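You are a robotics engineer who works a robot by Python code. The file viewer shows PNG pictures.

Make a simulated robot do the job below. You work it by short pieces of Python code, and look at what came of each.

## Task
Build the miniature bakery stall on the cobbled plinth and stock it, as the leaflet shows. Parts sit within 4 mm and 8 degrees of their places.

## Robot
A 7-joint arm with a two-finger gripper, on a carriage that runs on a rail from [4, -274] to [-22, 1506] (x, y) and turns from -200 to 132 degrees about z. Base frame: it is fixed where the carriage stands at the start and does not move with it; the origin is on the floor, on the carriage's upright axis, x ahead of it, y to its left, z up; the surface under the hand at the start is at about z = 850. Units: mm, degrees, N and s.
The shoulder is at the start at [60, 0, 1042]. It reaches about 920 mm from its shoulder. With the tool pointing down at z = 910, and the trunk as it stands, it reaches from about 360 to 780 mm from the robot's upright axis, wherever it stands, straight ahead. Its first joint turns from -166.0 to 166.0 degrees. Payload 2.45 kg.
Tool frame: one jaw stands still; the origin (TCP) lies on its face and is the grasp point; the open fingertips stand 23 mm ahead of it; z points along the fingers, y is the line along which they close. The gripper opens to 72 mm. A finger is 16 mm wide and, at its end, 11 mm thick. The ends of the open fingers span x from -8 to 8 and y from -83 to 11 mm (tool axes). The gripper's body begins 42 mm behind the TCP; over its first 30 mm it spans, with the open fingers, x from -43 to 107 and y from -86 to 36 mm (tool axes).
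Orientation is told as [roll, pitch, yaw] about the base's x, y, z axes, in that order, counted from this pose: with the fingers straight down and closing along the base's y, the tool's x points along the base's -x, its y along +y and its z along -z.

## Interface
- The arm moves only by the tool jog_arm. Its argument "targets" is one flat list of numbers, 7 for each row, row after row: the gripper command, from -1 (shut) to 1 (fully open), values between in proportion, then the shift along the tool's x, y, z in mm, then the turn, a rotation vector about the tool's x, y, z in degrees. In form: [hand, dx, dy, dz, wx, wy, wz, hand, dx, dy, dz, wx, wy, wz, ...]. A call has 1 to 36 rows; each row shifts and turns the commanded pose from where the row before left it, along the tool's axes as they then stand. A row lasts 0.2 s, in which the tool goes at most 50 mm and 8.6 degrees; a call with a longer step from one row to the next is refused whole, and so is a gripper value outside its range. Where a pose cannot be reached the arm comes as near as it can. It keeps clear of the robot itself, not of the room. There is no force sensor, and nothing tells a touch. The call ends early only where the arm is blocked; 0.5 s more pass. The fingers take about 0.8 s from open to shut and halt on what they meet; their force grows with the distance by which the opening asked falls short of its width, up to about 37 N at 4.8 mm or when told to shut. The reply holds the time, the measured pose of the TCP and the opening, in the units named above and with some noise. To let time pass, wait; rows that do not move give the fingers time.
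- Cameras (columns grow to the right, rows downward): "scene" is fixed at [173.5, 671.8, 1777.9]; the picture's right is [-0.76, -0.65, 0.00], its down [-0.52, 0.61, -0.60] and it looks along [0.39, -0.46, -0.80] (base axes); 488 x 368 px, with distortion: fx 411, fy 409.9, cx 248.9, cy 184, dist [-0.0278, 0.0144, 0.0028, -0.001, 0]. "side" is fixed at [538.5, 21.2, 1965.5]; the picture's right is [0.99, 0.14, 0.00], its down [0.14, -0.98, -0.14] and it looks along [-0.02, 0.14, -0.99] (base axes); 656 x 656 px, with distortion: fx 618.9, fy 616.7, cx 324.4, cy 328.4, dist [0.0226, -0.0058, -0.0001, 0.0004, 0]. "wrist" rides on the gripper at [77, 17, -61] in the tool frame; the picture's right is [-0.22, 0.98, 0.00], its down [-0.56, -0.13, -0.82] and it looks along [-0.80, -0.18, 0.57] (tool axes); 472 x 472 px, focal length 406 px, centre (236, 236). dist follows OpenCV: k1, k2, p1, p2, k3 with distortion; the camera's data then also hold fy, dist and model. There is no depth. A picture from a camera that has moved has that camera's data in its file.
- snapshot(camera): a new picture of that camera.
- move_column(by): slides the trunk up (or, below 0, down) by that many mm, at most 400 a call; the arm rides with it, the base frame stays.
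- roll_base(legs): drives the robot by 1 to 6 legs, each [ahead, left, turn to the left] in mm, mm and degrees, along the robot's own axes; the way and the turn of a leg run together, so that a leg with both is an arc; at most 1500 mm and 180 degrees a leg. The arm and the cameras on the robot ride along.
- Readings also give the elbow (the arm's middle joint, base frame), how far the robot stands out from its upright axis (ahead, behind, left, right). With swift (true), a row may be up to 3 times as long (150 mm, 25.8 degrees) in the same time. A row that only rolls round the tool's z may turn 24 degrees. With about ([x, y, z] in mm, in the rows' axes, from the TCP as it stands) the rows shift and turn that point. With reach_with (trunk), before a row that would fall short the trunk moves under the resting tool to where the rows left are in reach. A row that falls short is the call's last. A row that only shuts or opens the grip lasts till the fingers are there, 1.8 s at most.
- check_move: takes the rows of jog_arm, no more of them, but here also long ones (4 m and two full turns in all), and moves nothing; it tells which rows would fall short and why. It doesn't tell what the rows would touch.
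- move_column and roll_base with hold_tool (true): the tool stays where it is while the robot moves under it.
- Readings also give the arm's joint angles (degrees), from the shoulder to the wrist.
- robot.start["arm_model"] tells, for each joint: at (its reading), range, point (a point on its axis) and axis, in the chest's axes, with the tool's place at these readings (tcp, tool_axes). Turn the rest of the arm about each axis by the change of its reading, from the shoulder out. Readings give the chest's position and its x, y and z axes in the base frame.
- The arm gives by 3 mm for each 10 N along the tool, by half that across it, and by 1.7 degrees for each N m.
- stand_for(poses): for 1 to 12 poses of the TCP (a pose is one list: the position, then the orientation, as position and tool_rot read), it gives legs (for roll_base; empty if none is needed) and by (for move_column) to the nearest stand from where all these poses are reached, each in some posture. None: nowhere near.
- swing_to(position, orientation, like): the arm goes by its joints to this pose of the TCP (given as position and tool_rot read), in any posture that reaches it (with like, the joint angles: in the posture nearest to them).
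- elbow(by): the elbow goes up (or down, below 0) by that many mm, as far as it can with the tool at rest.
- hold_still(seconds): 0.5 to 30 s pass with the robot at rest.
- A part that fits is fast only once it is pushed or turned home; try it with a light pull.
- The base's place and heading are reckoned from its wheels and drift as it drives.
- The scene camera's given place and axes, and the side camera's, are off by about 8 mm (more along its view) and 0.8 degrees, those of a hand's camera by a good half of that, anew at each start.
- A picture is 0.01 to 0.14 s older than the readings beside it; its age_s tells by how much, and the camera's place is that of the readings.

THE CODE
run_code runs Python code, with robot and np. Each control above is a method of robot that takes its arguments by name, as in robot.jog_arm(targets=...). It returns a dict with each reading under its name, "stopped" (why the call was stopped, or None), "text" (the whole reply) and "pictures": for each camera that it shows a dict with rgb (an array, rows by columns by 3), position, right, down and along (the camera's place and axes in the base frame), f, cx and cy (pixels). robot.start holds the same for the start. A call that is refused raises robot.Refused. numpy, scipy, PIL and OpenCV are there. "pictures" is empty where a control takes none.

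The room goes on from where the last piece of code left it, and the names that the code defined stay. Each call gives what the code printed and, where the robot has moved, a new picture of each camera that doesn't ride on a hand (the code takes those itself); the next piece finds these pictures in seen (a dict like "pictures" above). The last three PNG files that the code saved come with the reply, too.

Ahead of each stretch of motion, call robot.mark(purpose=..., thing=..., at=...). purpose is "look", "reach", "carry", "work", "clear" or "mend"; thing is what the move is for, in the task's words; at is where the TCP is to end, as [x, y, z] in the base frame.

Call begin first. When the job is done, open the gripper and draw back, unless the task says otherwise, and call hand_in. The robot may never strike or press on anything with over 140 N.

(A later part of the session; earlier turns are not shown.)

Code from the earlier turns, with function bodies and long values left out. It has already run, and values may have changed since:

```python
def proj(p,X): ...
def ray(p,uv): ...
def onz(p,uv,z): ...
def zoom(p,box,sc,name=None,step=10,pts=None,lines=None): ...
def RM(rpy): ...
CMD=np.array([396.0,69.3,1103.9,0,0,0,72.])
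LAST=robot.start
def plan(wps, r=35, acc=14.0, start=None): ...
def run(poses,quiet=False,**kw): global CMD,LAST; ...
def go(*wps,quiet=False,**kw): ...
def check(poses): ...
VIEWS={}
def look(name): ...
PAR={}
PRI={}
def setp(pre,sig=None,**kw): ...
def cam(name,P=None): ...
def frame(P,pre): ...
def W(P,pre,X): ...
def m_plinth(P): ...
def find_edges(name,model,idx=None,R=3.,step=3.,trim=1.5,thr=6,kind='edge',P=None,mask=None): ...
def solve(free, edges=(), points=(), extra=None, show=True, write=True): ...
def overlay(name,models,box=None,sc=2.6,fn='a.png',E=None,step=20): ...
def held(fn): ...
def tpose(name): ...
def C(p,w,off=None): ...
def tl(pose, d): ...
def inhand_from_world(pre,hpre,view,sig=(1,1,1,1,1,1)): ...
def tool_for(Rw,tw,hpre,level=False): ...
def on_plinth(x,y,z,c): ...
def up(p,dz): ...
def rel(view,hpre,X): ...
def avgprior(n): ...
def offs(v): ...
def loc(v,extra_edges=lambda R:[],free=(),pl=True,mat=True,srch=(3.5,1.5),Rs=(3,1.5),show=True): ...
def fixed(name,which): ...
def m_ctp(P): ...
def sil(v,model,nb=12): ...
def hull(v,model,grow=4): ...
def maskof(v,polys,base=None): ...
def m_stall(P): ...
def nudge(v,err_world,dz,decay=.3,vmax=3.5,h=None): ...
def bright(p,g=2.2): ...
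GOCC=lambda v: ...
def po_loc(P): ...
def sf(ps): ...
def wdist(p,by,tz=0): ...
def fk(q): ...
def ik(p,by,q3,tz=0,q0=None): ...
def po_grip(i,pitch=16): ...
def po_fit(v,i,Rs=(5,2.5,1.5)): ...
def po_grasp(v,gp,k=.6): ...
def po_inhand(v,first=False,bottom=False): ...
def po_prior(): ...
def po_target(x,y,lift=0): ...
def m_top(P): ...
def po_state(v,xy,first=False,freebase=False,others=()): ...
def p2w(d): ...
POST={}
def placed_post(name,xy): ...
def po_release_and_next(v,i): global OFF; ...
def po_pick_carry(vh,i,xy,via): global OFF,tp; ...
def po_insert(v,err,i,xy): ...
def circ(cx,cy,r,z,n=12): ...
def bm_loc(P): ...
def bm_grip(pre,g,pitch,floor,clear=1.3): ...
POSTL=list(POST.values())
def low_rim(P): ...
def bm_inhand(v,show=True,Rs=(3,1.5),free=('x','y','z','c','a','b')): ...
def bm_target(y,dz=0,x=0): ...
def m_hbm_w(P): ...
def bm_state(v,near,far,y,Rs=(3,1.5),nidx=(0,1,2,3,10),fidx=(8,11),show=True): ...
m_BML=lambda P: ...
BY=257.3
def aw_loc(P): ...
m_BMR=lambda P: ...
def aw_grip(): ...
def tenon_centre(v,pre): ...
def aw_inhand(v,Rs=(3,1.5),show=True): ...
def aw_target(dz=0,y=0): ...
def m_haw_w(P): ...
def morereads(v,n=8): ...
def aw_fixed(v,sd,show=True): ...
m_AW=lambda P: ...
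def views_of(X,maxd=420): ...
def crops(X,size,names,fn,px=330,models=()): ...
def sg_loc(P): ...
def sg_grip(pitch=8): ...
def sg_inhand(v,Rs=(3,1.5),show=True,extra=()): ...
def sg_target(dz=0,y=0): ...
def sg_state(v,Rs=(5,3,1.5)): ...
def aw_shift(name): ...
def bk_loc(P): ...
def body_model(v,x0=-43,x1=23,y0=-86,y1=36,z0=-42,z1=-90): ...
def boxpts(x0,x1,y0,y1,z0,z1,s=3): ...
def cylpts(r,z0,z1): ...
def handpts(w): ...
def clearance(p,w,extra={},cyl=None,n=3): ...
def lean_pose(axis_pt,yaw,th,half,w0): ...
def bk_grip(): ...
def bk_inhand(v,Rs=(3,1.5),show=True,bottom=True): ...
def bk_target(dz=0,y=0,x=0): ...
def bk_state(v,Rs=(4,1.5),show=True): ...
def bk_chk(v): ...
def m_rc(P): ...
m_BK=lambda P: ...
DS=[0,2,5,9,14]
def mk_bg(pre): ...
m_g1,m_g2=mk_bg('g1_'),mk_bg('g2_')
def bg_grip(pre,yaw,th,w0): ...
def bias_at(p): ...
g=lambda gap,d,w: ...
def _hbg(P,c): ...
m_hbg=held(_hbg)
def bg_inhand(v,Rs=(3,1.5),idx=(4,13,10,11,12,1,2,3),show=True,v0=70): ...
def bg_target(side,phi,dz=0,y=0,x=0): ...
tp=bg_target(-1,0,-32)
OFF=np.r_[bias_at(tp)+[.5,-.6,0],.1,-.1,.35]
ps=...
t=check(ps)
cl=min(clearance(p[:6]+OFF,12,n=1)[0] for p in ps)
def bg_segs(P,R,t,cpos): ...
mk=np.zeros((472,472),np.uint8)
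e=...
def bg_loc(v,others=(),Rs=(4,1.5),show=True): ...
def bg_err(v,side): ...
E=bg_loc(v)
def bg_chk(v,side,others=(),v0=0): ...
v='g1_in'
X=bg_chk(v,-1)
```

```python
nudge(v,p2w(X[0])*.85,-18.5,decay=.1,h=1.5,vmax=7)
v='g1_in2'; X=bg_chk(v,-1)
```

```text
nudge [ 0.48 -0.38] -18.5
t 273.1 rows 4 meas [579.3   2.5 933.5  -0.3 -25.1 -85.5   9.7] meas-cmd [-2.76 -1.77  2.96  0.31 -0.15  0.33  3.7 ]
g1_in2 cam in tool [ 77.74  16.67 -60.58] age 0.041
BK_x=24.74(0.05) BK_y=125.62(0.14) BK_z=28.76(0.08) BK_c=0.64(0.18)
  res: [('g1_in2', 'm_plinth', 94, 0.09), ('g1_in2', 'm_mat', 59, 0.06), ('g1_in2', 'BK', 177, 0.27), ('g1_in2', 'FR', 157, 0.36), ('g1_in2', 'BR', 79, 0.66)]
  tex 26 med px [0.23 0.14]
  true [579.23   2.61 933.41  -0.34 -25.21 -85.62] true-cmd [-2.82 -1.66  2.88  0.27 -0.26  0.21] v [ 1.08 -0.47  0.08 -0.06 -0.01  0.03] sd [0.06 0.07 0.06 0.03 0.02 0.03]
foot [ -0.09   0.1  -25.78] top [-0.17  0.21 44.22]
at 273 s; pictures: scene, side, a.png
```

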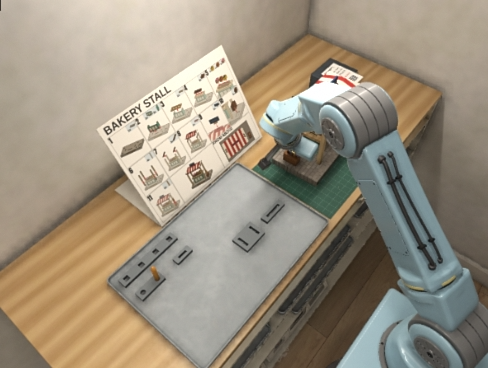

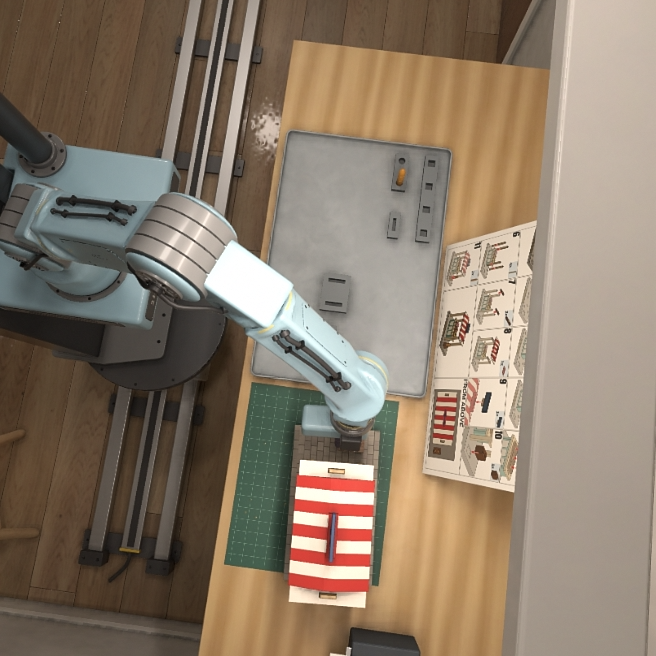

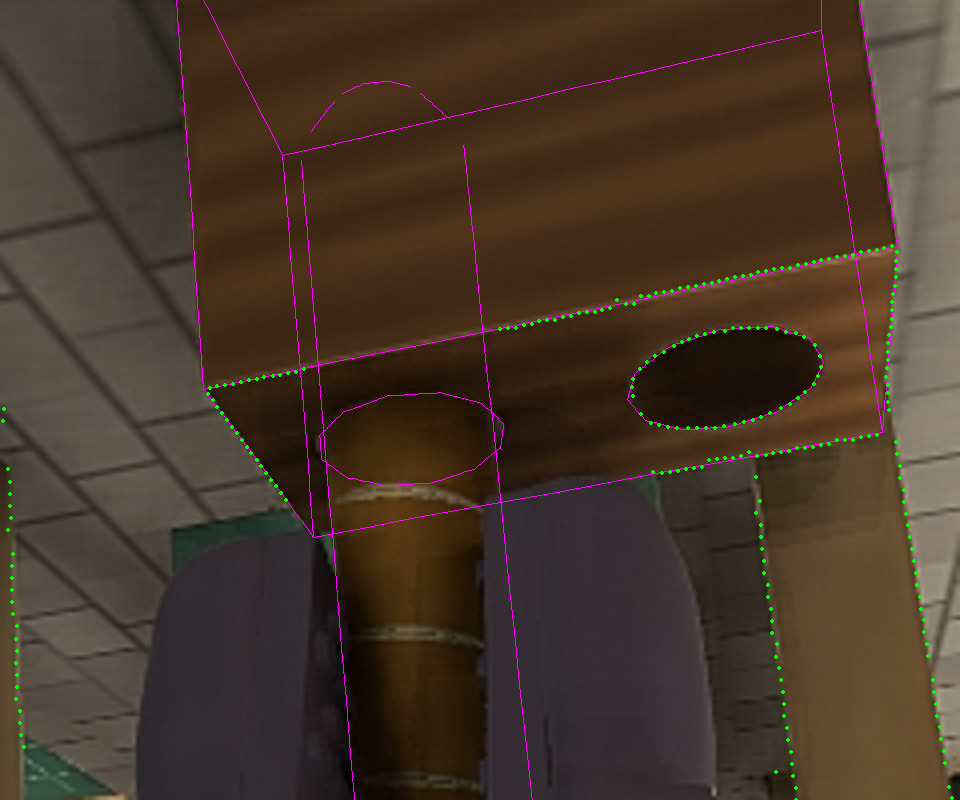

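```python
go((up(CMD,-5.5),4))
v='g1_in3'; X=bg_chk(v,-1)
```

```text
t 273.7 rows 2 meas [579.7   3.7 933.6  -0.1 -25.5 -85.6   9.7] meas-cmd [-2.36 -0.57  8.56  0.51 -0.55  0.23  3.7 ]
g1_in3 cam in tool [ 78.13  16.48 -61.34] age 0.025
BK_x=24.71(0.05) BK_y=125.57(0.14) BK_z=28.72(0.08) BK_c=0.65(0.18)
  res: [('g1_in3', 'm_plinth', 93, 0.14), ('g1_in3', 'm_mat', 57, 0.07), ('g1_in3', 'BK', 176, 0.26), ('g1_in3', 'FR', 157, 0.39), ('g1_in3', 'BR', 81, 0.6)]
  tex 28 med px [0.25 0.14]
  true [579.15   3.09 933.2   -0.19 -25.53 -85.73] true-cmd [-2.91 -1.18  8.16  0.43 -0.58  0.09] v [ 0.92 -1.86 -0.71 -0.01  0.06  0.05] sd [0.06 0.08 0.06 0.03 0.02 0.03]
foot [  0.02   0.31 -25.91] top [-0.22  0.82 44.09]
at 274 s; pictures: scene, side, a.png
```

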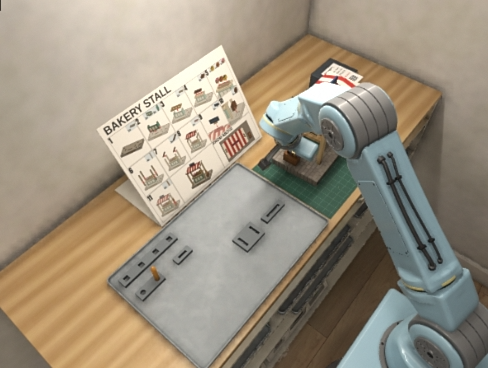

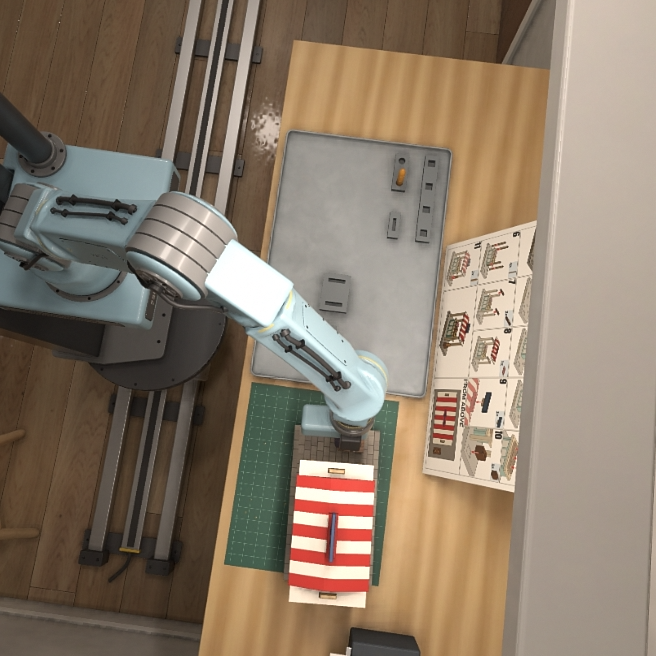

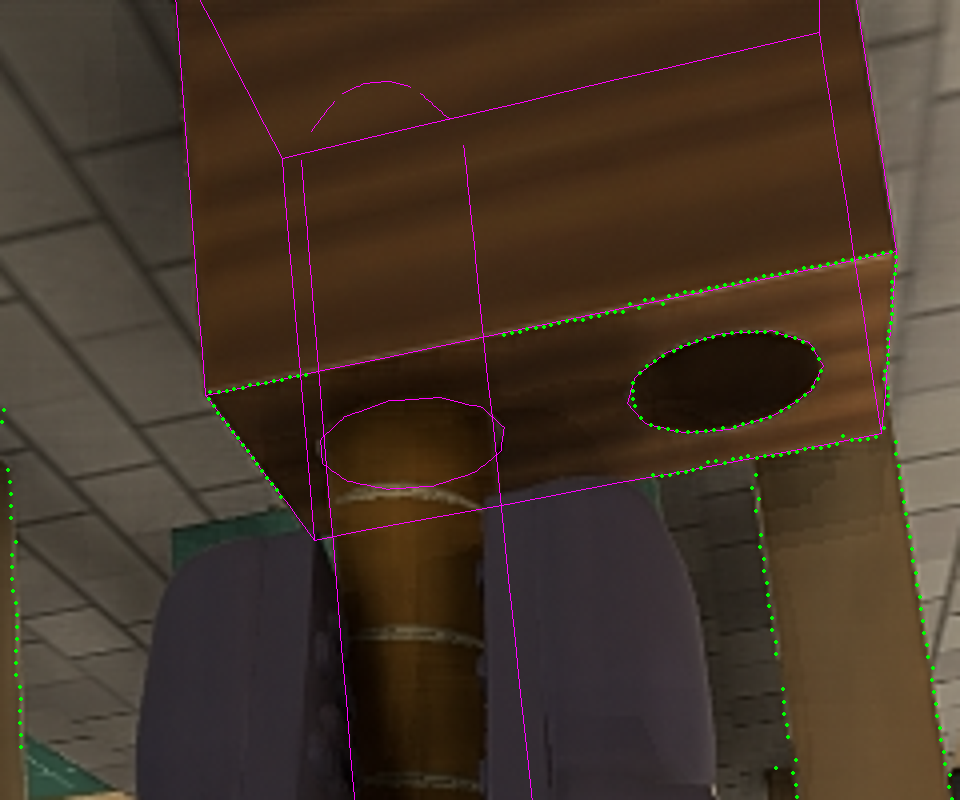

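```python
setp('G1_',x=(PAR['BK_x']-11,.6),y=(PAR['BK_y'],.6),z=(72.9,.5),a=(0,1),b=(0,1),c=(0,.01))
def _G(pre):
    def f(P,c):
        R,t=frame(P,pre); Rp,tp0=frame(P,'pl_'); return bg_segs(P,Rp@R,Rp@t+tp0,c['position'])
    f=held(f); f.__name__=pre; return f
m_G1=_G('G1_')
def bg_grip(pre,yaw,th,w0,d=35): return lean_pose(W(PAR,pre,[0,0,-d]),yaw,th,6,w0)
setp('g2_',x=(608.7,1),y=(489,.8),z=(925.3,.8),a=(0,.3),b=(0,.3))
gp=bg_grip('g2_',-95,35,1); print(gp)
q=CMD+[0,0,5.4,0,0,0,0]; q2=q.copy(); q2[6]=22
a=tl(q2,[0,3.5,-5]); b=tl(q2,[0,4,-50])
OFF=np.r_[bias_at(gp),0,0,.3]; h=tl(gp,[0,5,-47])
ps=plan([(a,7,1.5),(b,26,16),(np.r_[606,320,1005,0,-32,-92,24],48,70),(C(tl(h,[0,0,-30])+[0,-22,4,0,0,0],24),44,16),(C(h,24),14)],start=q2)
t=check(np.vstack([q,q2,ps])); print(len(ps),t,max(wdist(p,BY) for p in ps)); print(np.round(ps[:,:3],0).tolist()); print(min(clearance(p[:6]+[-2.8,-1.5,2.5,0,0,0],p[6],n=1)[0] for p in ps)); assert 'every row' in t
robot.mark(purpose='clear',thing='baguette',at=list(map(float,b[:3])))
run([q,q2],quiet=True)
robot.mark(purpose='reach',thing='baguette',at=list(map(float,gp[:3])))
run(ps); v='g2_hover'; look(v); avgprior(v); print(offs(v))
overlay(v,[m_g2],(100,0,340,300),3.3,'a.png')
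fixed('sd21','side'); fixed('sc21','scene'); crops(W(PAR,'pl_',[25,126,35]),50,['sd21','sc21'],'b.png',models=[m_BK,m_G1])
```

```text
[614.92 502.7  909.14   0.   -35.   -95.  ]
17 every row is in reach 695.5114952912271
[[585.0, 7.0, 936.0], [585.0, 14.0, 951.0], [585.0, 28.0, 973.0], [588.0, 66.0, 980.0], [591.0, 110.0, 984.0], [594.0, 154.0, 988.0], [597.0, 197.0, 993.0], [600.0, 241.0, 997.0], [604.0, 285.0, 1000.0], [608.0, 329.0, 1000.0], [612.0, 372.0, 997.0], [617.0, 414.0, 991.0], [622.0, 456.0, 985.0], [627.0, 495.0, 979.0], [630.0, 522.0, 970.0], [630.0, 528.0, 955.0], [629.0, 530.0, 946.0]]
(21.9, 'block', 'FR')
t 278.2 rows 17 meas [622.6 529.3 946.5   0.2 -34.9 -95.1  23.4] meas-cmd [-6.47 -0.42  0.86  0.2   0.1   0.2  -0.6 ]
g2_hover cam in tool [ 76.63  17.81 -60.59] age 0.029
[-6.43 -0.27  1.11  0.26  0.11  0.19]
at 278 s; pictures: scene, side, a.png, b.png
```

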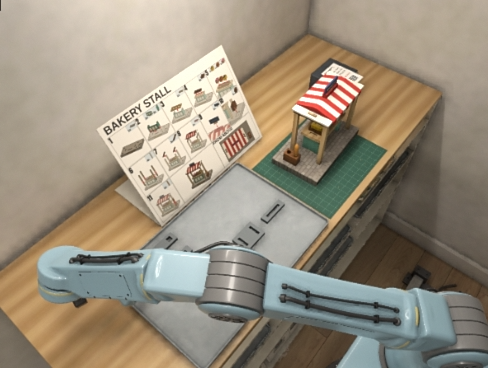

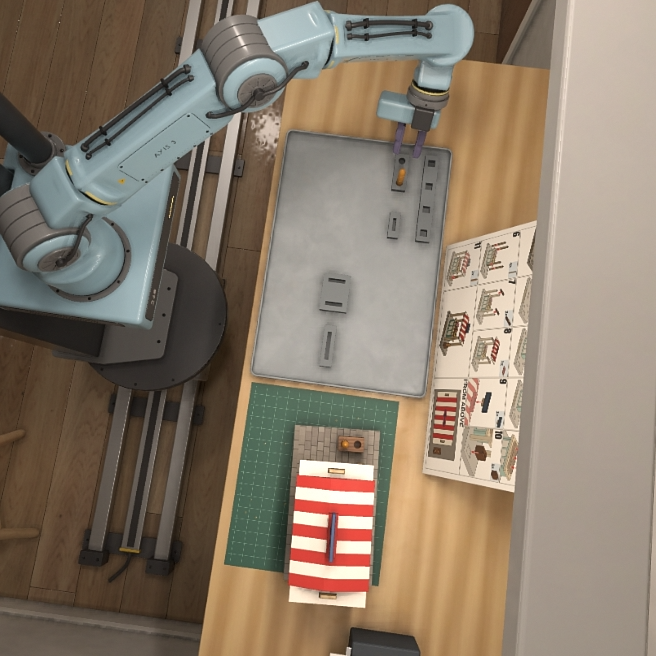

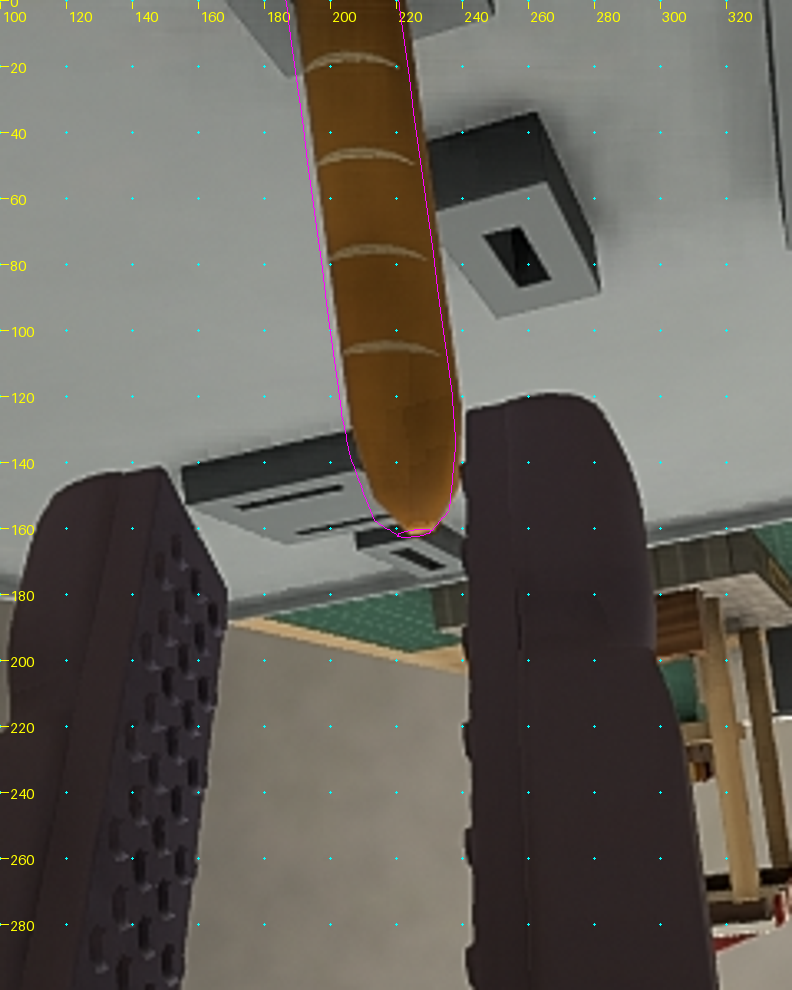

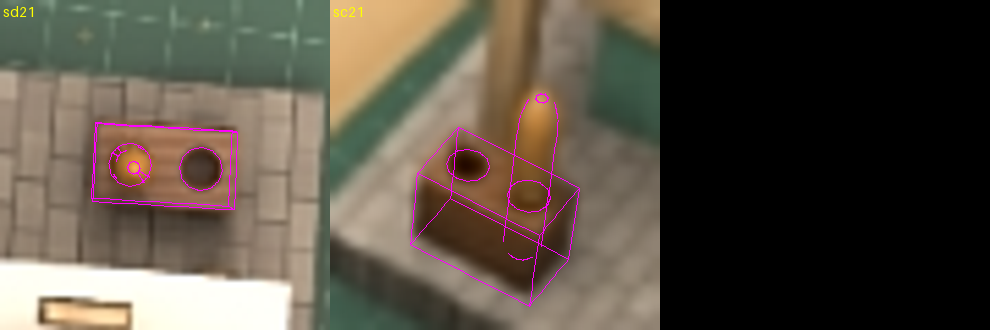

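```python
v='g2_hover'; mk=maskof(v,[]).copy(); mk[:121,:260]=0; mk[100:,240:]=1
for R_ in(4,2,1.5):
    e=find_edges(v,m_g2,[1,2,3,4,10,11,12,13]+list(range(18,26)),R=R_,step=2,trim=.3,mask=mk,thr=4); solve(['g2_*'],edges=[(v,m_g2,e,.3)],show=R_==1.5)
gp=bg_grip('g2_',-95,35,.7); o=offs(v); B_=bias_at(gp); off=np.r_[B_+.7*(o[:3]-B_),o[3:]*.8]; print(gp,off)
g=lambda gap,d,w:C(tl(gp,[0,gap,-d]),w,off)
ps=plan([(g(4,36,24),11,3),(g(2.8,4,22),15,2),(g(.1,0,20),5)]); q=ps[-1].copy(); q[6]=5
t=check(np.vstack([ps,q])); assert 'every row' in t,t
run(np.vstack([ps,q]))
v='g2_grip'; look(v); avgprior(v); print(offs(v),LAST['width'])
inhand_from_world('g2_','hbg_',v)
Rh,th=frame(PAR,'hbg_'); ax=Rh[:,2]; a0=np.degrees(np.arctan2(ax[0],ax[2])); print(a0)
setp('hbg_',x=(PAR['hbg_x'],.8),y=(-4.85,.4),z=(PAR['hbg_z'],.8),a=(a0,.4),b=(-.2,.6),c=(90,.01))
e=bg_inhand(v,(4,2,1.5),idx=(4,5,13,14,10,11,12,1,2,3),v0=60)
overlay(v,[m_hbg],(130,0,330,330),3,'a.png',E=e)
```

```text
g2_x=609.54(0.16) g2_y=489.03(0.53) g2_z=925.13(0.13) g2_c=-0.00(0.01) g2_a=0.01(0.29) g2_b=0.01(0.11)
  res: [('g2_hover', 'g2_', 132, 0.12)]
[615.73 502.44 908.97   0.   -35.   -95.  ] [-6.54 -0.37  1.38  0.21  0.09  0.15]
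t 280.3 rows 6 meas [615.5 501.7 908.8   0.1 -35.2 -94.9   9.7] meas-cmd [-6.87 -1.11  1.21  0.31 -0.11  0.25  4.7 ]
g2_grip cam in tool [ 78.01  15.97 -61.86] age 0.031
[-7.79  0.08  1.66  0.22 -0.14  0.22] 9.7
hbg_ [20.78 -3.83  4.76 35.14 -2.73 94.03]
35.241681565592266
hbg_x=20.44(0.40) hbg_y=-5.56(0.12) hbg_z=4.98(0.35) hbg_a=35.00(0.36) hbg_b=-1.71(0.12)
  res: [('g2_grip', 'hbg', 75, 0.16)]
at 280 s; pictures: scene, side, a.png
```

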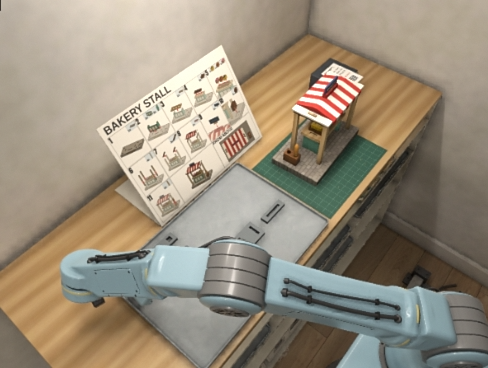

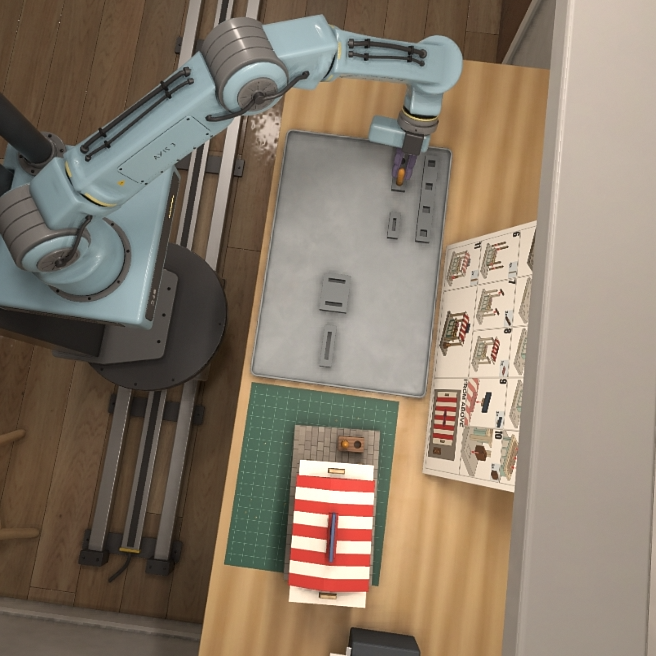

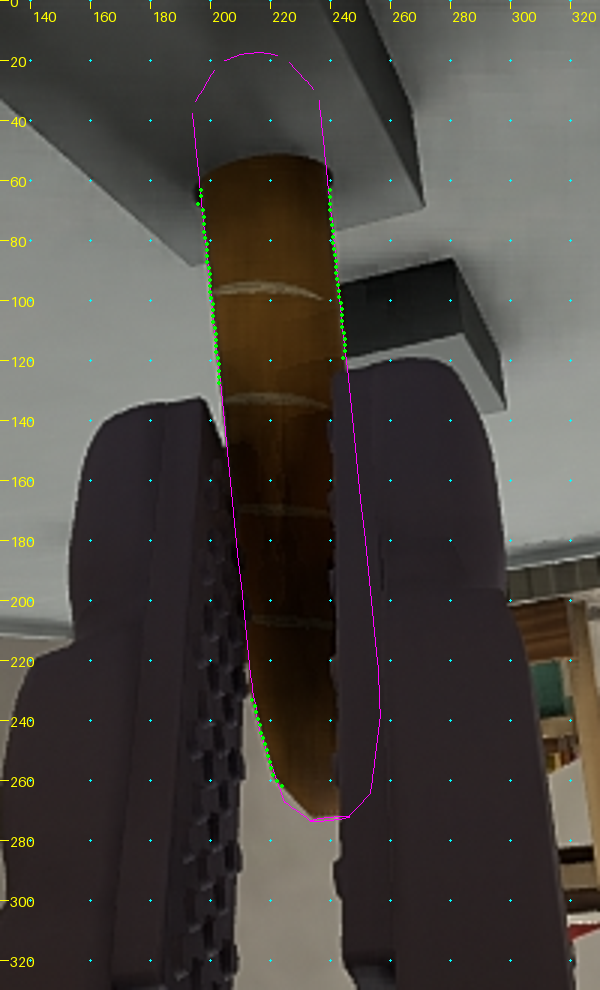

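```python
c=cam('sc21'); B1=onz(c,[161.5,226],850.5); d=ray(c,np.array([97.,129]))[0]; T1=c['position']+d*(B1[1]+2-c['position'][1])/d[1]; B2=onz(c,[262,137],850.5); print(B1,T1,B2)
nL=np.cross(T1-B1,B2-B1); nL/=np.linalg.norm(nL); nL*=-np.sign(nL[0]); print(nL)
def leaf_clear(p,w): return round(float(min(((X@RM(p[3:6]).T+p[:3]-B1)@nL).min() for X in handpts(w).values())),1)
PAR['hbg_b']=-.8; PAR['hbg_y']=-5.1
tp=bg_target(1,-45,-26); print(tp); OFF=np.r_[-2.9,-1.3,2.5,.2,-.15,.3]
BKO=dict(basket=(3,47,114,138,-3,29)); CY=(PAR['G1_x'],PAR['G1_y'],73)
ps=plan([(up(CMD,18)+[.6,0,0,0,0,0,0],10,5),(CMD+[-4,-40,58,0,0,-3,0],34,30),(np.r_[622,230,975,0,-35,-118,5],48,60),(C(bg_target(1,-45,17,34,18),5),42,14),(C(bg_target(1,-45,9,3,3),5),12,3),(C(bg_target(1,-45,4.5),5),5)])
t=check(ps); print(len(ps),t,max(wdist(p,BY) for p in ps))
for p in ps[-9:]: print(p[:6].round(0),clearance(p[:6]+OFF,12,BKO,CY,2),leaf_clear(p[:6]+OFF,12))
print([leaf_clear(p[:6]+OFF,12) for p in ps])
for dz in(-5,-15,-26): p=bg_target(1,-45,dz); print(dz,clearance(p,10,BKO,CY,3),clearance(tl(p,[0,3,0]),20,BKO,CY,2),leaf_clear(p,12))
```

```text
[719.4  380.25 850.5 ] [ 867.12  382.25 1113.72] [723.05 -39.84 850.5 ]
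[-0.87 -0.01  0.49]
[ 609.99    2.07  929.55   -0.92  -35.   -130.3 ]
18 every row is in reach 674.3964596512383
[ 623.  194.  974.   -0.  -35. -120.] [(171.2, 'fix', 'plinth'), (172.9, 'fix', 'basket')] 56.6
[ 625.  153.  973.   -0.  -35. -123.] [(135.3, 'fix', 'basket'), (137.7, 'fix', 'plinth')] 52.2
[ 626.  113.  972.   -1.  -35. -126.] [(100.4, 'fix', 'basket'), (100.8, 'fix', 'bag')] 47.9
[ 627.   73.  971.   -1.  -35. -128.] [(67.4, 'fix', 'bag'), (70.9, 'mov', 'bag')] 43.9
[ 627.   42.  970.   -1.  -35. -130.] [(44.8, 'mov', 'bag'), (44.9, 'fix', 'bag')] 41.5
[ 623.   26.  967.   -1.  -35. -131.] [(29.0, 'mov', 'bag'), (30.5, 'block', 'awn')] 43.6
[ 619.   15.  964.   -1.  -35. -131.] [(18.2, 'mov', 'bag'), (19.8, 'block', 'awn')] 45.9
[ 615.    6.  961.   -1.  -35. -131.] [(8.4, 'mov', 'bag'), (12.2, 'block', 'awn')] 47.9
[ 613.    3.  958.   -1.  -35. -131.] [(3.8, 'mov', 'bag'), (11.4, 'block', 'awn')] 48.1
[62.0, 67.1, 74.8, 82.6, 79.6, 74.6, 69.9, 65.5, 61.0, 56.6, 52.2, 47.9, 43.9, 41.5, 43.6, 45.9, 47.9, 48.1]
-5 [(3.8, 'mov', 'bag'), (14.8, 'block', 'FR'), (15.6, 'fix', 'FR')] [(3.8, 'mov', 'bag'), (13.5, 'fix', 'FR')] 43.5
-15 [(3.8, 'mov', 'bag'), (14.8, 'block', 'FR'), (15.6, 'fix', 'FR')] [(3.8, 'mov', 'bag'), (13.5, 'fix', 'FR')] 38.6
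-26 [(3.8, 'mov', 'bag'), (4.7, 'fix', 'basket'), (4.8, 'mov', 'basket')] [(3.8, 'mov', 'bag'), (4.7, 'fix', 'basket')] 33.2
at 280 s; pictures: scene, side
```

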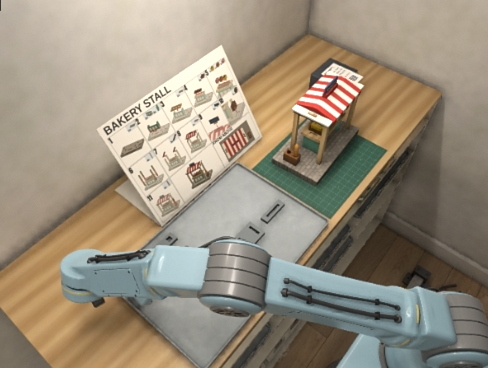

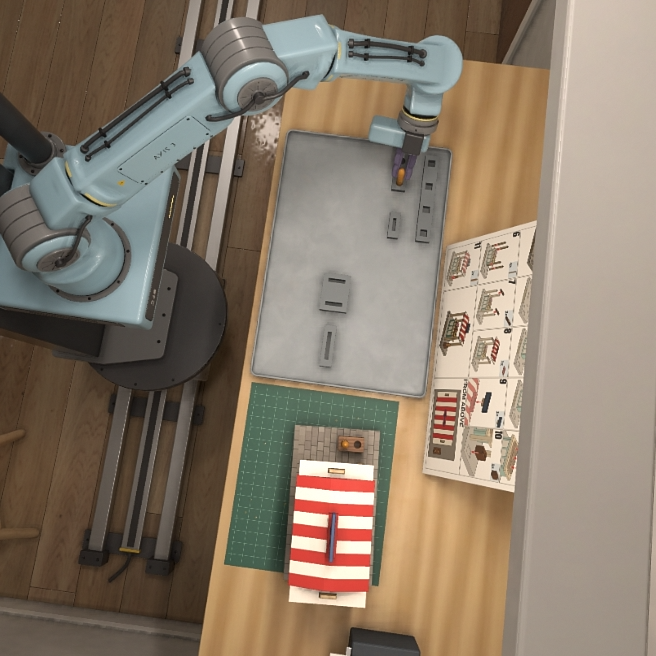

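```python
PAR['hbg_b']=-.4; PAR['hbg_y']=-4.9; PH=-48
tp=bg_target(1,PH,-26)
ps=plan([(up(CMD,18)+[.6,0,0,0,0,0,0],10,5),(CMD+[-4,-40,58,0,0,-3,0],34,30),(np.r_[620,230,975,0,-35,-119,5],48,60),(C(bg_target(1,PH,17,34,18),5),42,14),(C(bg_target(1,PH,9,3,3),5),12,3),(C(bg_target(1,PH,4.5,.4,.4),5),5)])
t=check(ps); cl=min(clearance(p[:6]+OFF,12,BKO,CY,1)[0] for p in ps); print(t,cl,clearance(ps[-1][:6]+OFF,12,BKO,CY,3),min(leaf_clear(p[:6]+OFF,12) for p in ps),leaf_clear(tp,12))
assert 'every row' in t and cl[0]>4
robot.mark(purpose='carry',thing='baguette',at=list(map(float,tp[:3]))); run(ps)
v='g2_over'; look(v); avgprior(v); print(offs(v))
overlay(v,[m_hbg,m_plinth,m_BK,m_G1]+POSTL,None,2,'a.png'); zoom(bright(VIEWS[v],1.4),(120,0,300,120),5.5,'c.png')
```

```text
every row is in reach (5.1, 'mov', 'bag') [(5.1, 'mov', 'bag'), (10.4, 'block', 'awn'), (11.7, 'block', 'beam')] 39.0 30.6
t 284.3 rows 18 meas [ 610.3    0.5  960.1   -0.2  -34.8 -133.3    9.7] meas-cmd [-3.25 -2.71  2.52  0.46  0.05  0.45  4.7 ]
g2_over cam in tool [ 77.83  16.86 -60.73] age 0.034
[-3.7  -1.56  2.54  0.43  0.04  0.36]
at 284 s; pictures: scene, side, a.png, c.png
```

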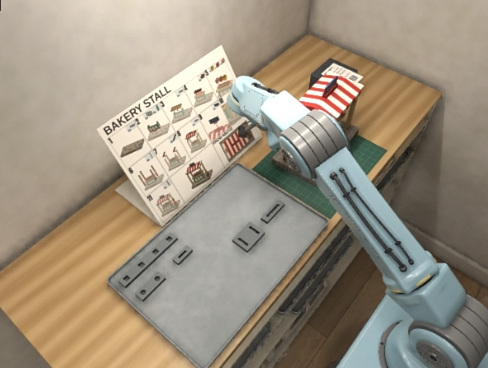

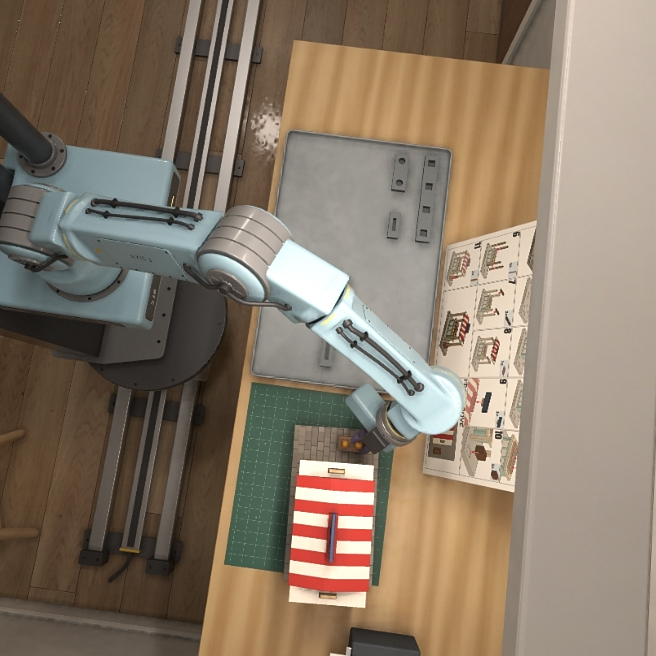

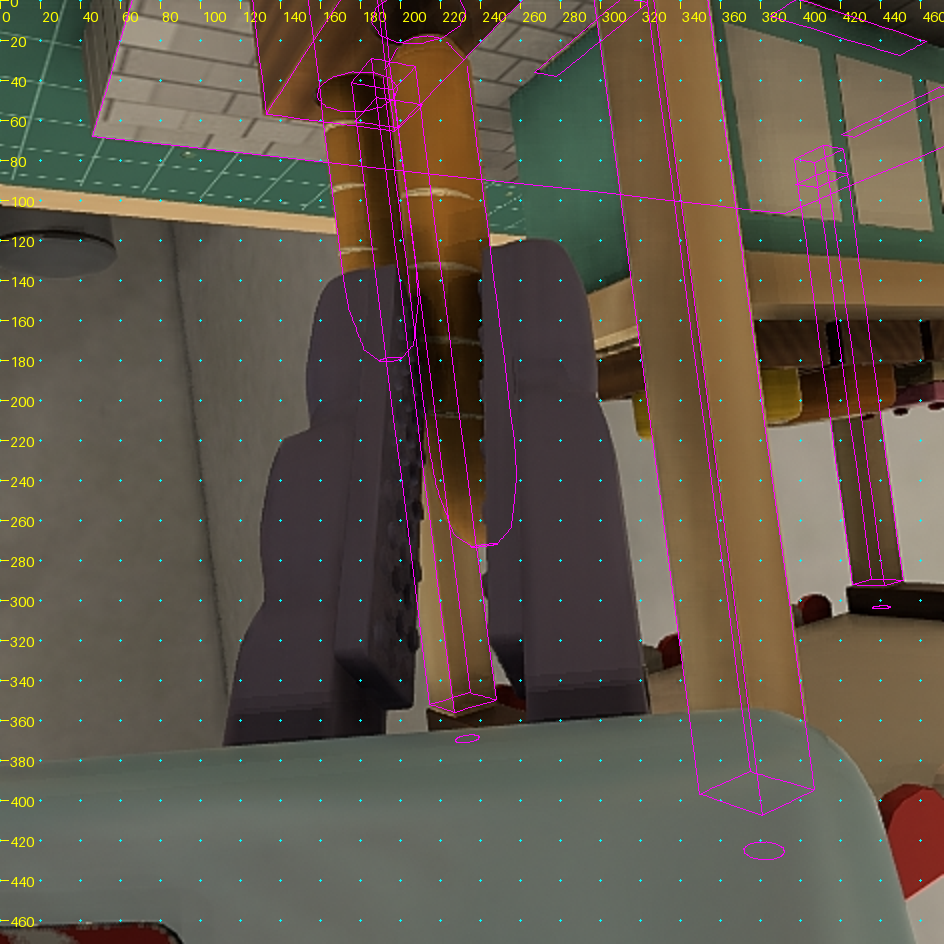

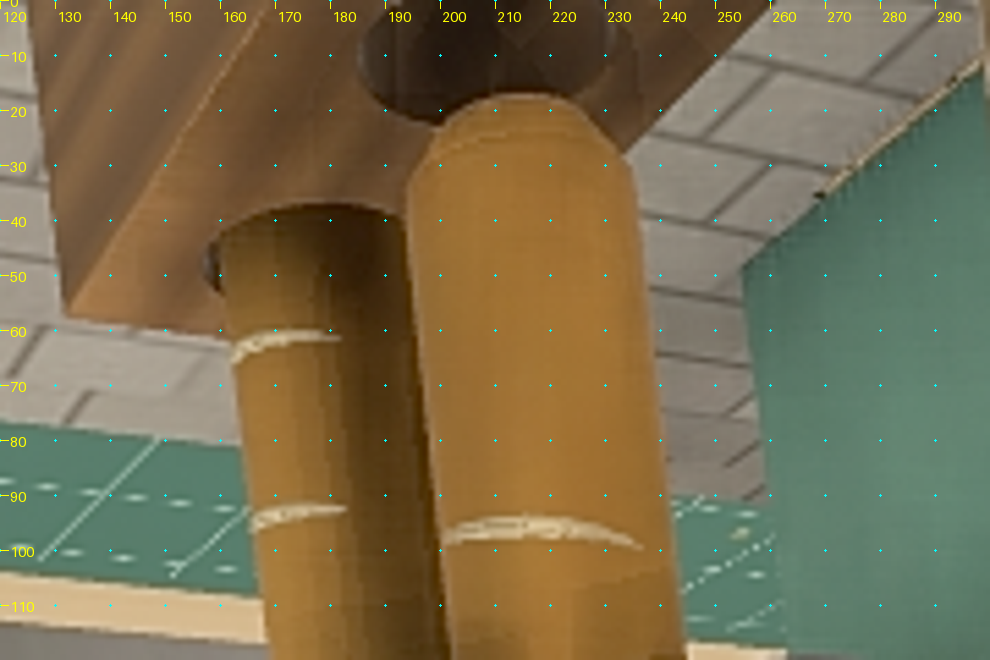

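```python
v='g2_over'; setp('hbg_',x=(20.6,.6),y=(-5,.4),z=(5.2,.8),a=(35.15,.3),b=(-.6,1),c=(90,.01))
mk=np.zeros((472,472),np.uint8); mk[118:]=1
for R_ in(3,1.5):
    e=find_edges(v,m_hbg,[4,5,6,7,8,13,14,15,16,17,26,27,28],R=R_,step=1.5,trim=.3,mask=mk,thr=4); solve(['hbg_x','hbg_y','hbg_z','hbg_a','hbg_b'],edges=[(v,m_hbg,e,.3)],show=R_==1.5)
setp('BK_',x=(24.7,.4),y=(125.7,.4),z=(28.8,.2),c=(.6,.4))
E=bg_loc(v,others=[m_G1],Rs=(3,1.5)); X=bg_err(v,1)
overlay(v,[m_hbg,m_BK,m_G1],(110,0,300,130),5.2,'a.png',E=np.vstack([e,E]),step=0)
```

```text
hbg_x=20.42(0.24) hbg_y=-5.61(0.13) hbg_z=4.58(0.27) hbg_a=35.09(0.27) hbg_b=-1.51(0.13)
  res: [('g2_over', 'hbg', 128, 0.14)]
BK_x=24.77(0.24) BK_y=126.05(0.13) BK_z=28.88(0.14) BK_c=0.12(0.18)
  res: [('g2_over', 'm_plinth', 60, 0.08), ('g2_over', 'm_mat', 85, 0.07), ('g2_over', 'BK', 56, 0.11), ('g2_over', 'FR', 234, 0.33), ('g2_over', 'BR', 4, 0.4)]
  tex 11 med px [0.03 0.22]
  true [ 609.3     1.22  959.49   -0.28  -34.89 -133.36] true-cmd [-4.24 -1.99  1.9   0.38 -0.04  0.38] v [-0.31 -0.77 -0.5  -0.03  0.07  0.05] sd [0.11 0.11 0.16 0.04 0.04 0.04]
foot [-0.55 -1.24  3.66] top [-1.71 -0.33 73.65]
at 284 s; pictures: a.png
```

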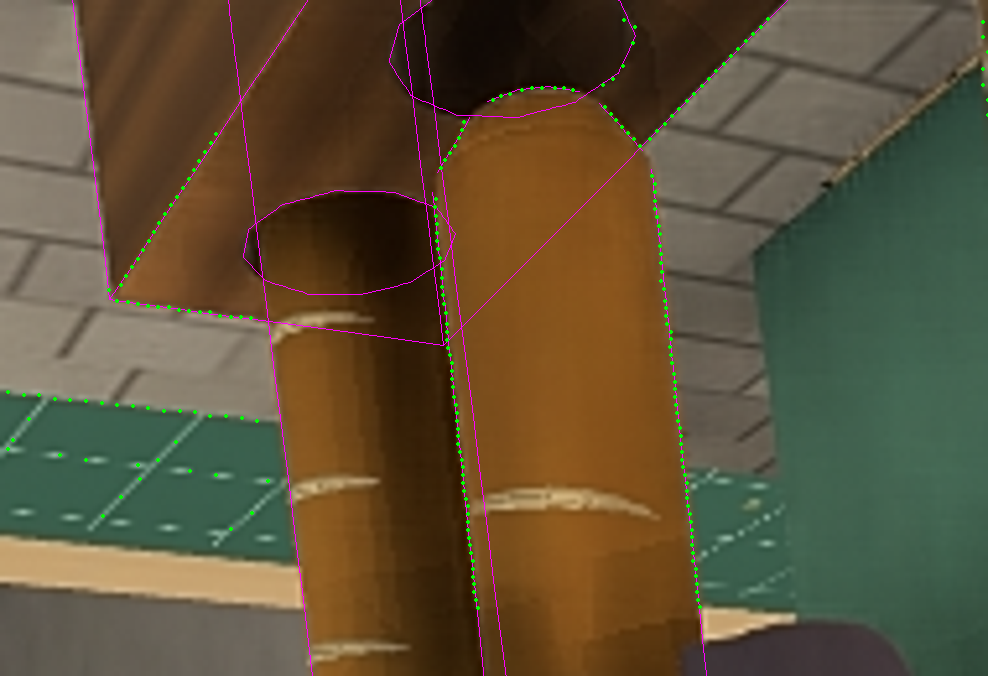

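```python
robot.mark(purpose='work',thing='baguette',at=list(map(float,tp[:3])))
o=offs(v); off=np.r_[.8*o[:3]+.2*np.array([-3,-1.4,2.3]),o[3:]]
go((C(bg_target(1,PH,1.8),5,off),2.5,.4),(C(bg_target(1,PH,-8),5,off),4.5))
v='g2_in'; X=bg_chk(v,1,others=[m_G1]); print(clearance(tpose(v),10,BKO,CY,3))
```

```text
t 285.8 rows 6 meas [ 610.6    2.5  948.    -2.   -35.  -133.3    9.7] meas-cmd [-4.17 -1.09  2.19  0.12  0.05  0.12  4.7 ]
g2_in cam in tool [ 79.05  16.79 -61.18] age 0.045
hbg_x=20.41(0.10) hbg_y=-5.69(0.16) hbg_z=4.58(0.10) hbg_a=35.11(0.18) hbg_b=-1.58(0.19)
  res: [('g2_in', 'hbg', 59, 0.14)]
BK_x=24.12(0.24) BK_y=126.40(0.14) BK_z=28.75(0.15) BK_c=-0.25(0.18)
  res: [('g2_in', 'm_plinth', 63, 0.07), ('g2_in', 'm_mat', 83, 0.09), ('g2_in', 'BK', 77, 0.18), ('g2_in', 'FR', 229, 0.33), ('g2_in', 'BR', 9, 0.36)]
  tex 11 med px [0.06 0.17]
  true [ 610.48    2.69  948.43   -1.95  -35.06 -133.28] true-cmd [-4.29 -0.9   2.62  0.16 -0.01  0.14] v [-0.49 -1.99  1.02 -0.03  0.13 -0.  ] sd [0.12 0.11 0.16 0.04 0.04 0.04]
foot [ 0.32  0.94 -7.09] top [ 0.38  0.8  62.91]
[(5.8, 'mov', 'bag'), (13.9, 'block', 'FR'), (16.3, 'fix', 'bag')]
at 286 s; pictures: scene, side, a.png
```

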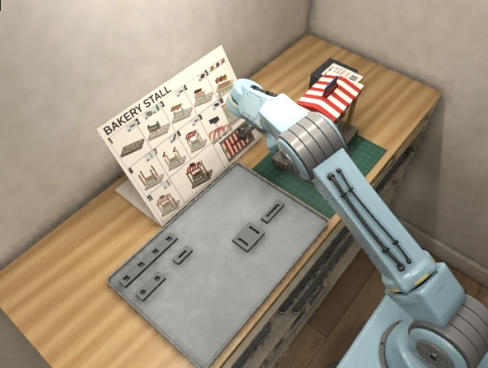

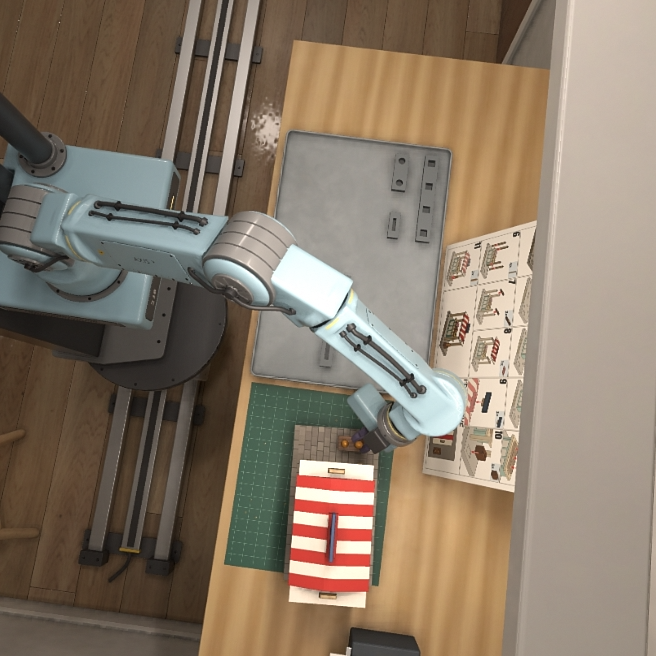

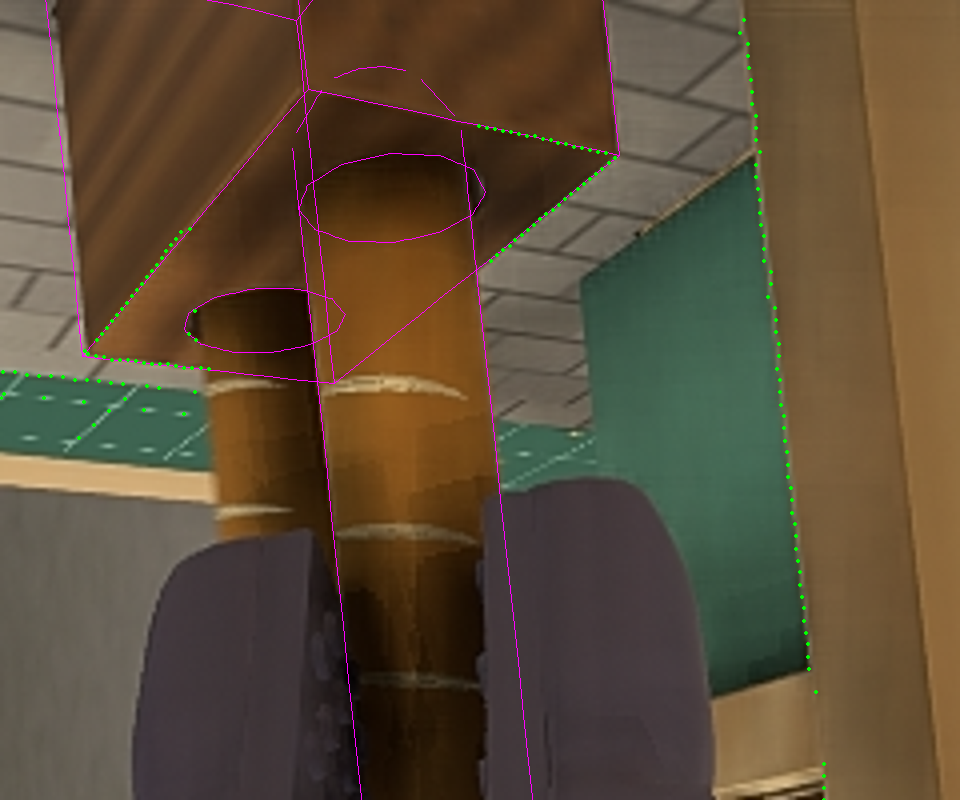

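```python
q=CMD.copy(); q[:3]+=p2w([.45,-1.0]); go((up(q,-2),2.5,.4),(up(q,-17),8,1),(up(q,-21.3),4))
v='g2_seat'; X=bg_chk(v,1,others=[m_G1]); print(clearance(tpose(v),10,BKO,CY,3))
```

```text
t 287.0 rows 4 meas [ 613.3    0.6  928.9   -1.9  -35.  -133.3    9.7] meas-cmd [-1.99 -2.03  4.39  0.22  0.05  0.12  4.7 ]
g2_seat cam in tool [ 78.15  14.56 -61.58] age 0.036
BK_x=25.37(0.41) BK_y=126.39(0.29) BK_z=28.90(0.18) BK_c=0.42(0.28)
  res: [('g2_seat', 'm_plinth', 73, 0.11), ('g2_seat', 'm_mat', 89, 0.14), ('g2_seat', 'BK', 28, 0.14), ('g2_seat', 'FR', 215, 0.33), ('g2_seat', 'BR', 8, 0.71)]
  tex 15 med px [0.22 0.26]
  true [ 612.14    2.34  929.68   -1.91  -35.06 -133.23] true-cmd [-3.15 -0.29  5.17  0.21 -0.    0.19] v [ 0.4  -1.59  0.25  0.06  0.05 -0.  ] sd [0.07 0.08 0.07 0.04 0.03 0.04]
foot [  0.73   0.3  -26.01] top [ 0.76  0.19 43.99]
[(4.8, 'fix', 'basket'), (5.1, 'mov', 'basket'), (6.6, 'mov', 'bag')]
at 287 s; pictures: scene, side, a.png
```

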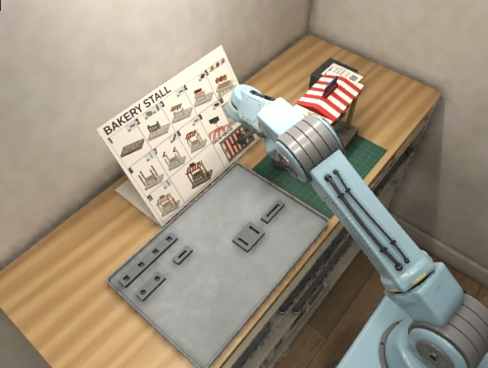

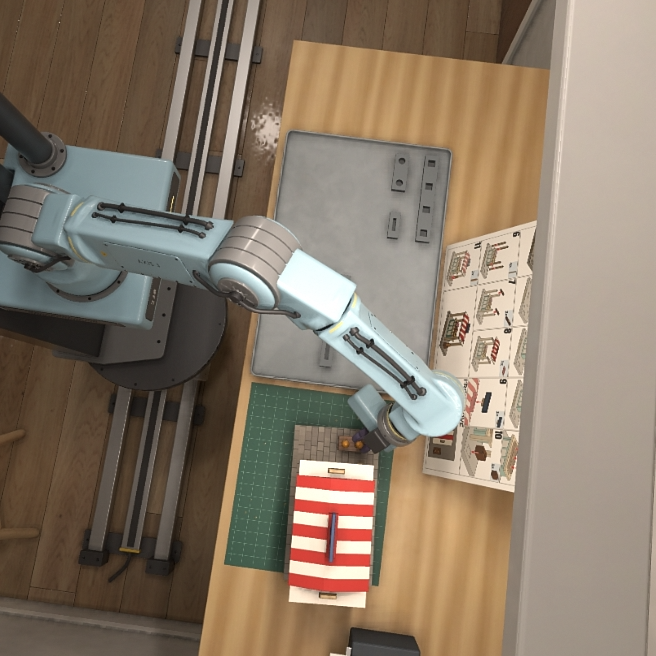

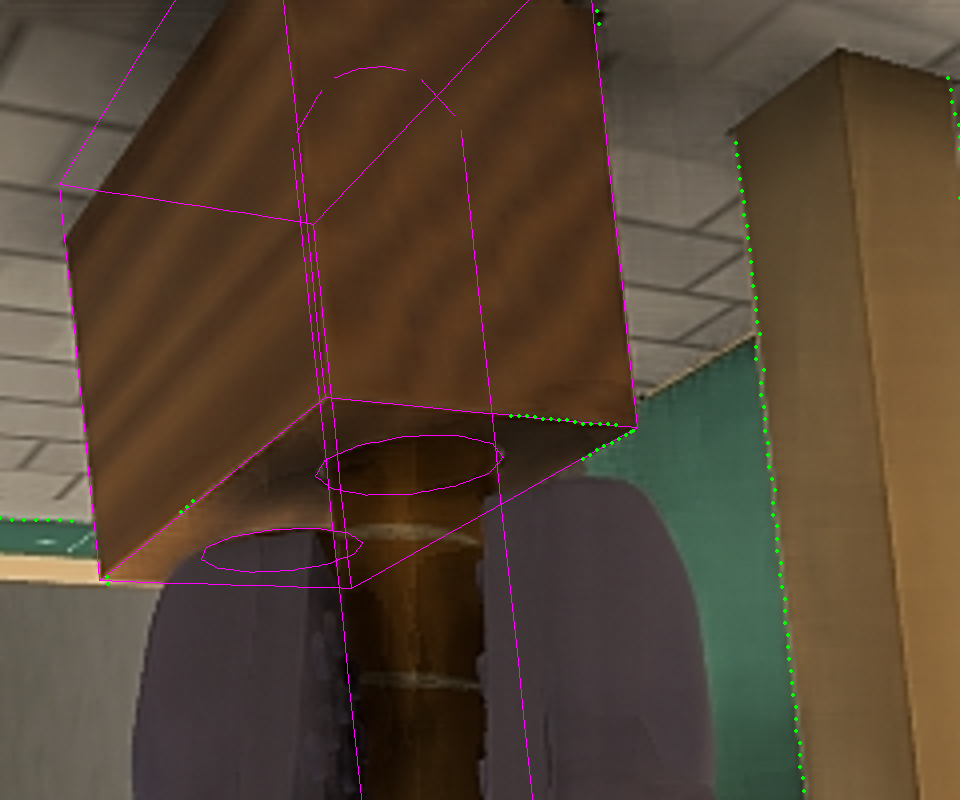

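```python
q=CMD+[-.4,-.3,2.4,0,0,0,0]; q2=q.copy(); q2[6]=20
a=tl(q2,[0,3.2,-5]); b=tl(q2,[0,3.5,-46]); fin=np.r_[585,190,1040,0,-14,-96,72]
ps=plan([(a,7,1.5),(b,24,12),(fin,44)],start=q2); O=np.r_[-3.1,-.5,2.6,.2,0,.2]
BKO2=dict(BKO); t=check(np.vstack([q,q2,ps])); print(t)
for p in ps: print(p.round(0),clearance(p[:6]+O,p[6],BKO,CY,1),clearance(p[:6]+O,p[6],BKO,(36.3,126.3,73),1),leaf_clear(p[:6]+O,p[6]))
assert 'every row' in t
robot.mark(purpose='clear',thing='baguette',at=list(map(float,fin[:3])))
run([q,q2],quiet=True); run(ps)
v='final'; look(v); avgprior(v); zoom(VIEWS[v],(0,0,472,472),2,'a.png',step=0)
fixed('sd22','side'); fixed('sc22','scene'); zoom(VIEWS['sd22'],(270,415,400,620),5,'b.png',step=0); zoom(VIEWS['sc22'],(260,55,380,195),7,'c.png',step=0)
```

```text
every row is in reach
[ 620.    3.  932.   -2.  -35. -133.   20.] [(9.7, 'mov', 'bag')] [(3.6, 'fix', 'bag')] 26.8
[ 628.    9.  947.   -2.  -35. -133.   20.] [(20.0, 'mov', 'bag')] [(7.3, 'fix', 'bag')] 27.3
[ 635.   23.  966.   -2.  -34. -132.   22.] [(34.7, 'block', 'awn')] [(20.6, 'fix', 'bag')] 32.1
[ 627.   50.  979.   -2.  -31. -126.   30.] [(53.1, 'block', 'awn')] [(39.9, 'fix', 'bag')] 52.6
[ 618.   81.  992.   -1.  -27. -120.   39.] [(78.5, 'fix', 'bag')] [(68.2, 'fix', 'bag')] 77.3
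[ 609.  111. 1005.   -1.  -24. -113.   48.] [(107.1, 'fix', 'bag')] [(100.2, 'fix', 'bag')] 103.5
[ 600.  141. 1019.   -1.  -20. -107.   57.] [(138.7, 'fix', 'bag')] [(133.8, 'fix', 'bag')] 131.0
[ 592.  167. 1030.   -0.  -17. -101.   65.] [(166.8, 'fix', 'bag')] [(163.1, 'fix', 'bag')] 155.1
[ 587.  183. 1037.   -0.  -15.  -97.   70.] [(185.0, 'fix', 'bag')] [(181.8, 'fix', 'bag')] 170.6
[ 585.  190. 1040.    0.  -14.  -96.   72.] [(192.8, 'fix', 'bag')] [(189.8, 'fix', 'bag')] 177.3
t 290.2 rows 10 meas [ 579.8  189.2 1043.1    0.1  -13.9  -95.7   69.7] meas-cmd [-5.2 -0.8  3.1  0.1  0.1  0.3 -2.3]
final cam in tool [ 77.62  16.85 -61.  ] age 0.022
at 290 s; pictures: scene, side, a.png, b.png, c.png
```

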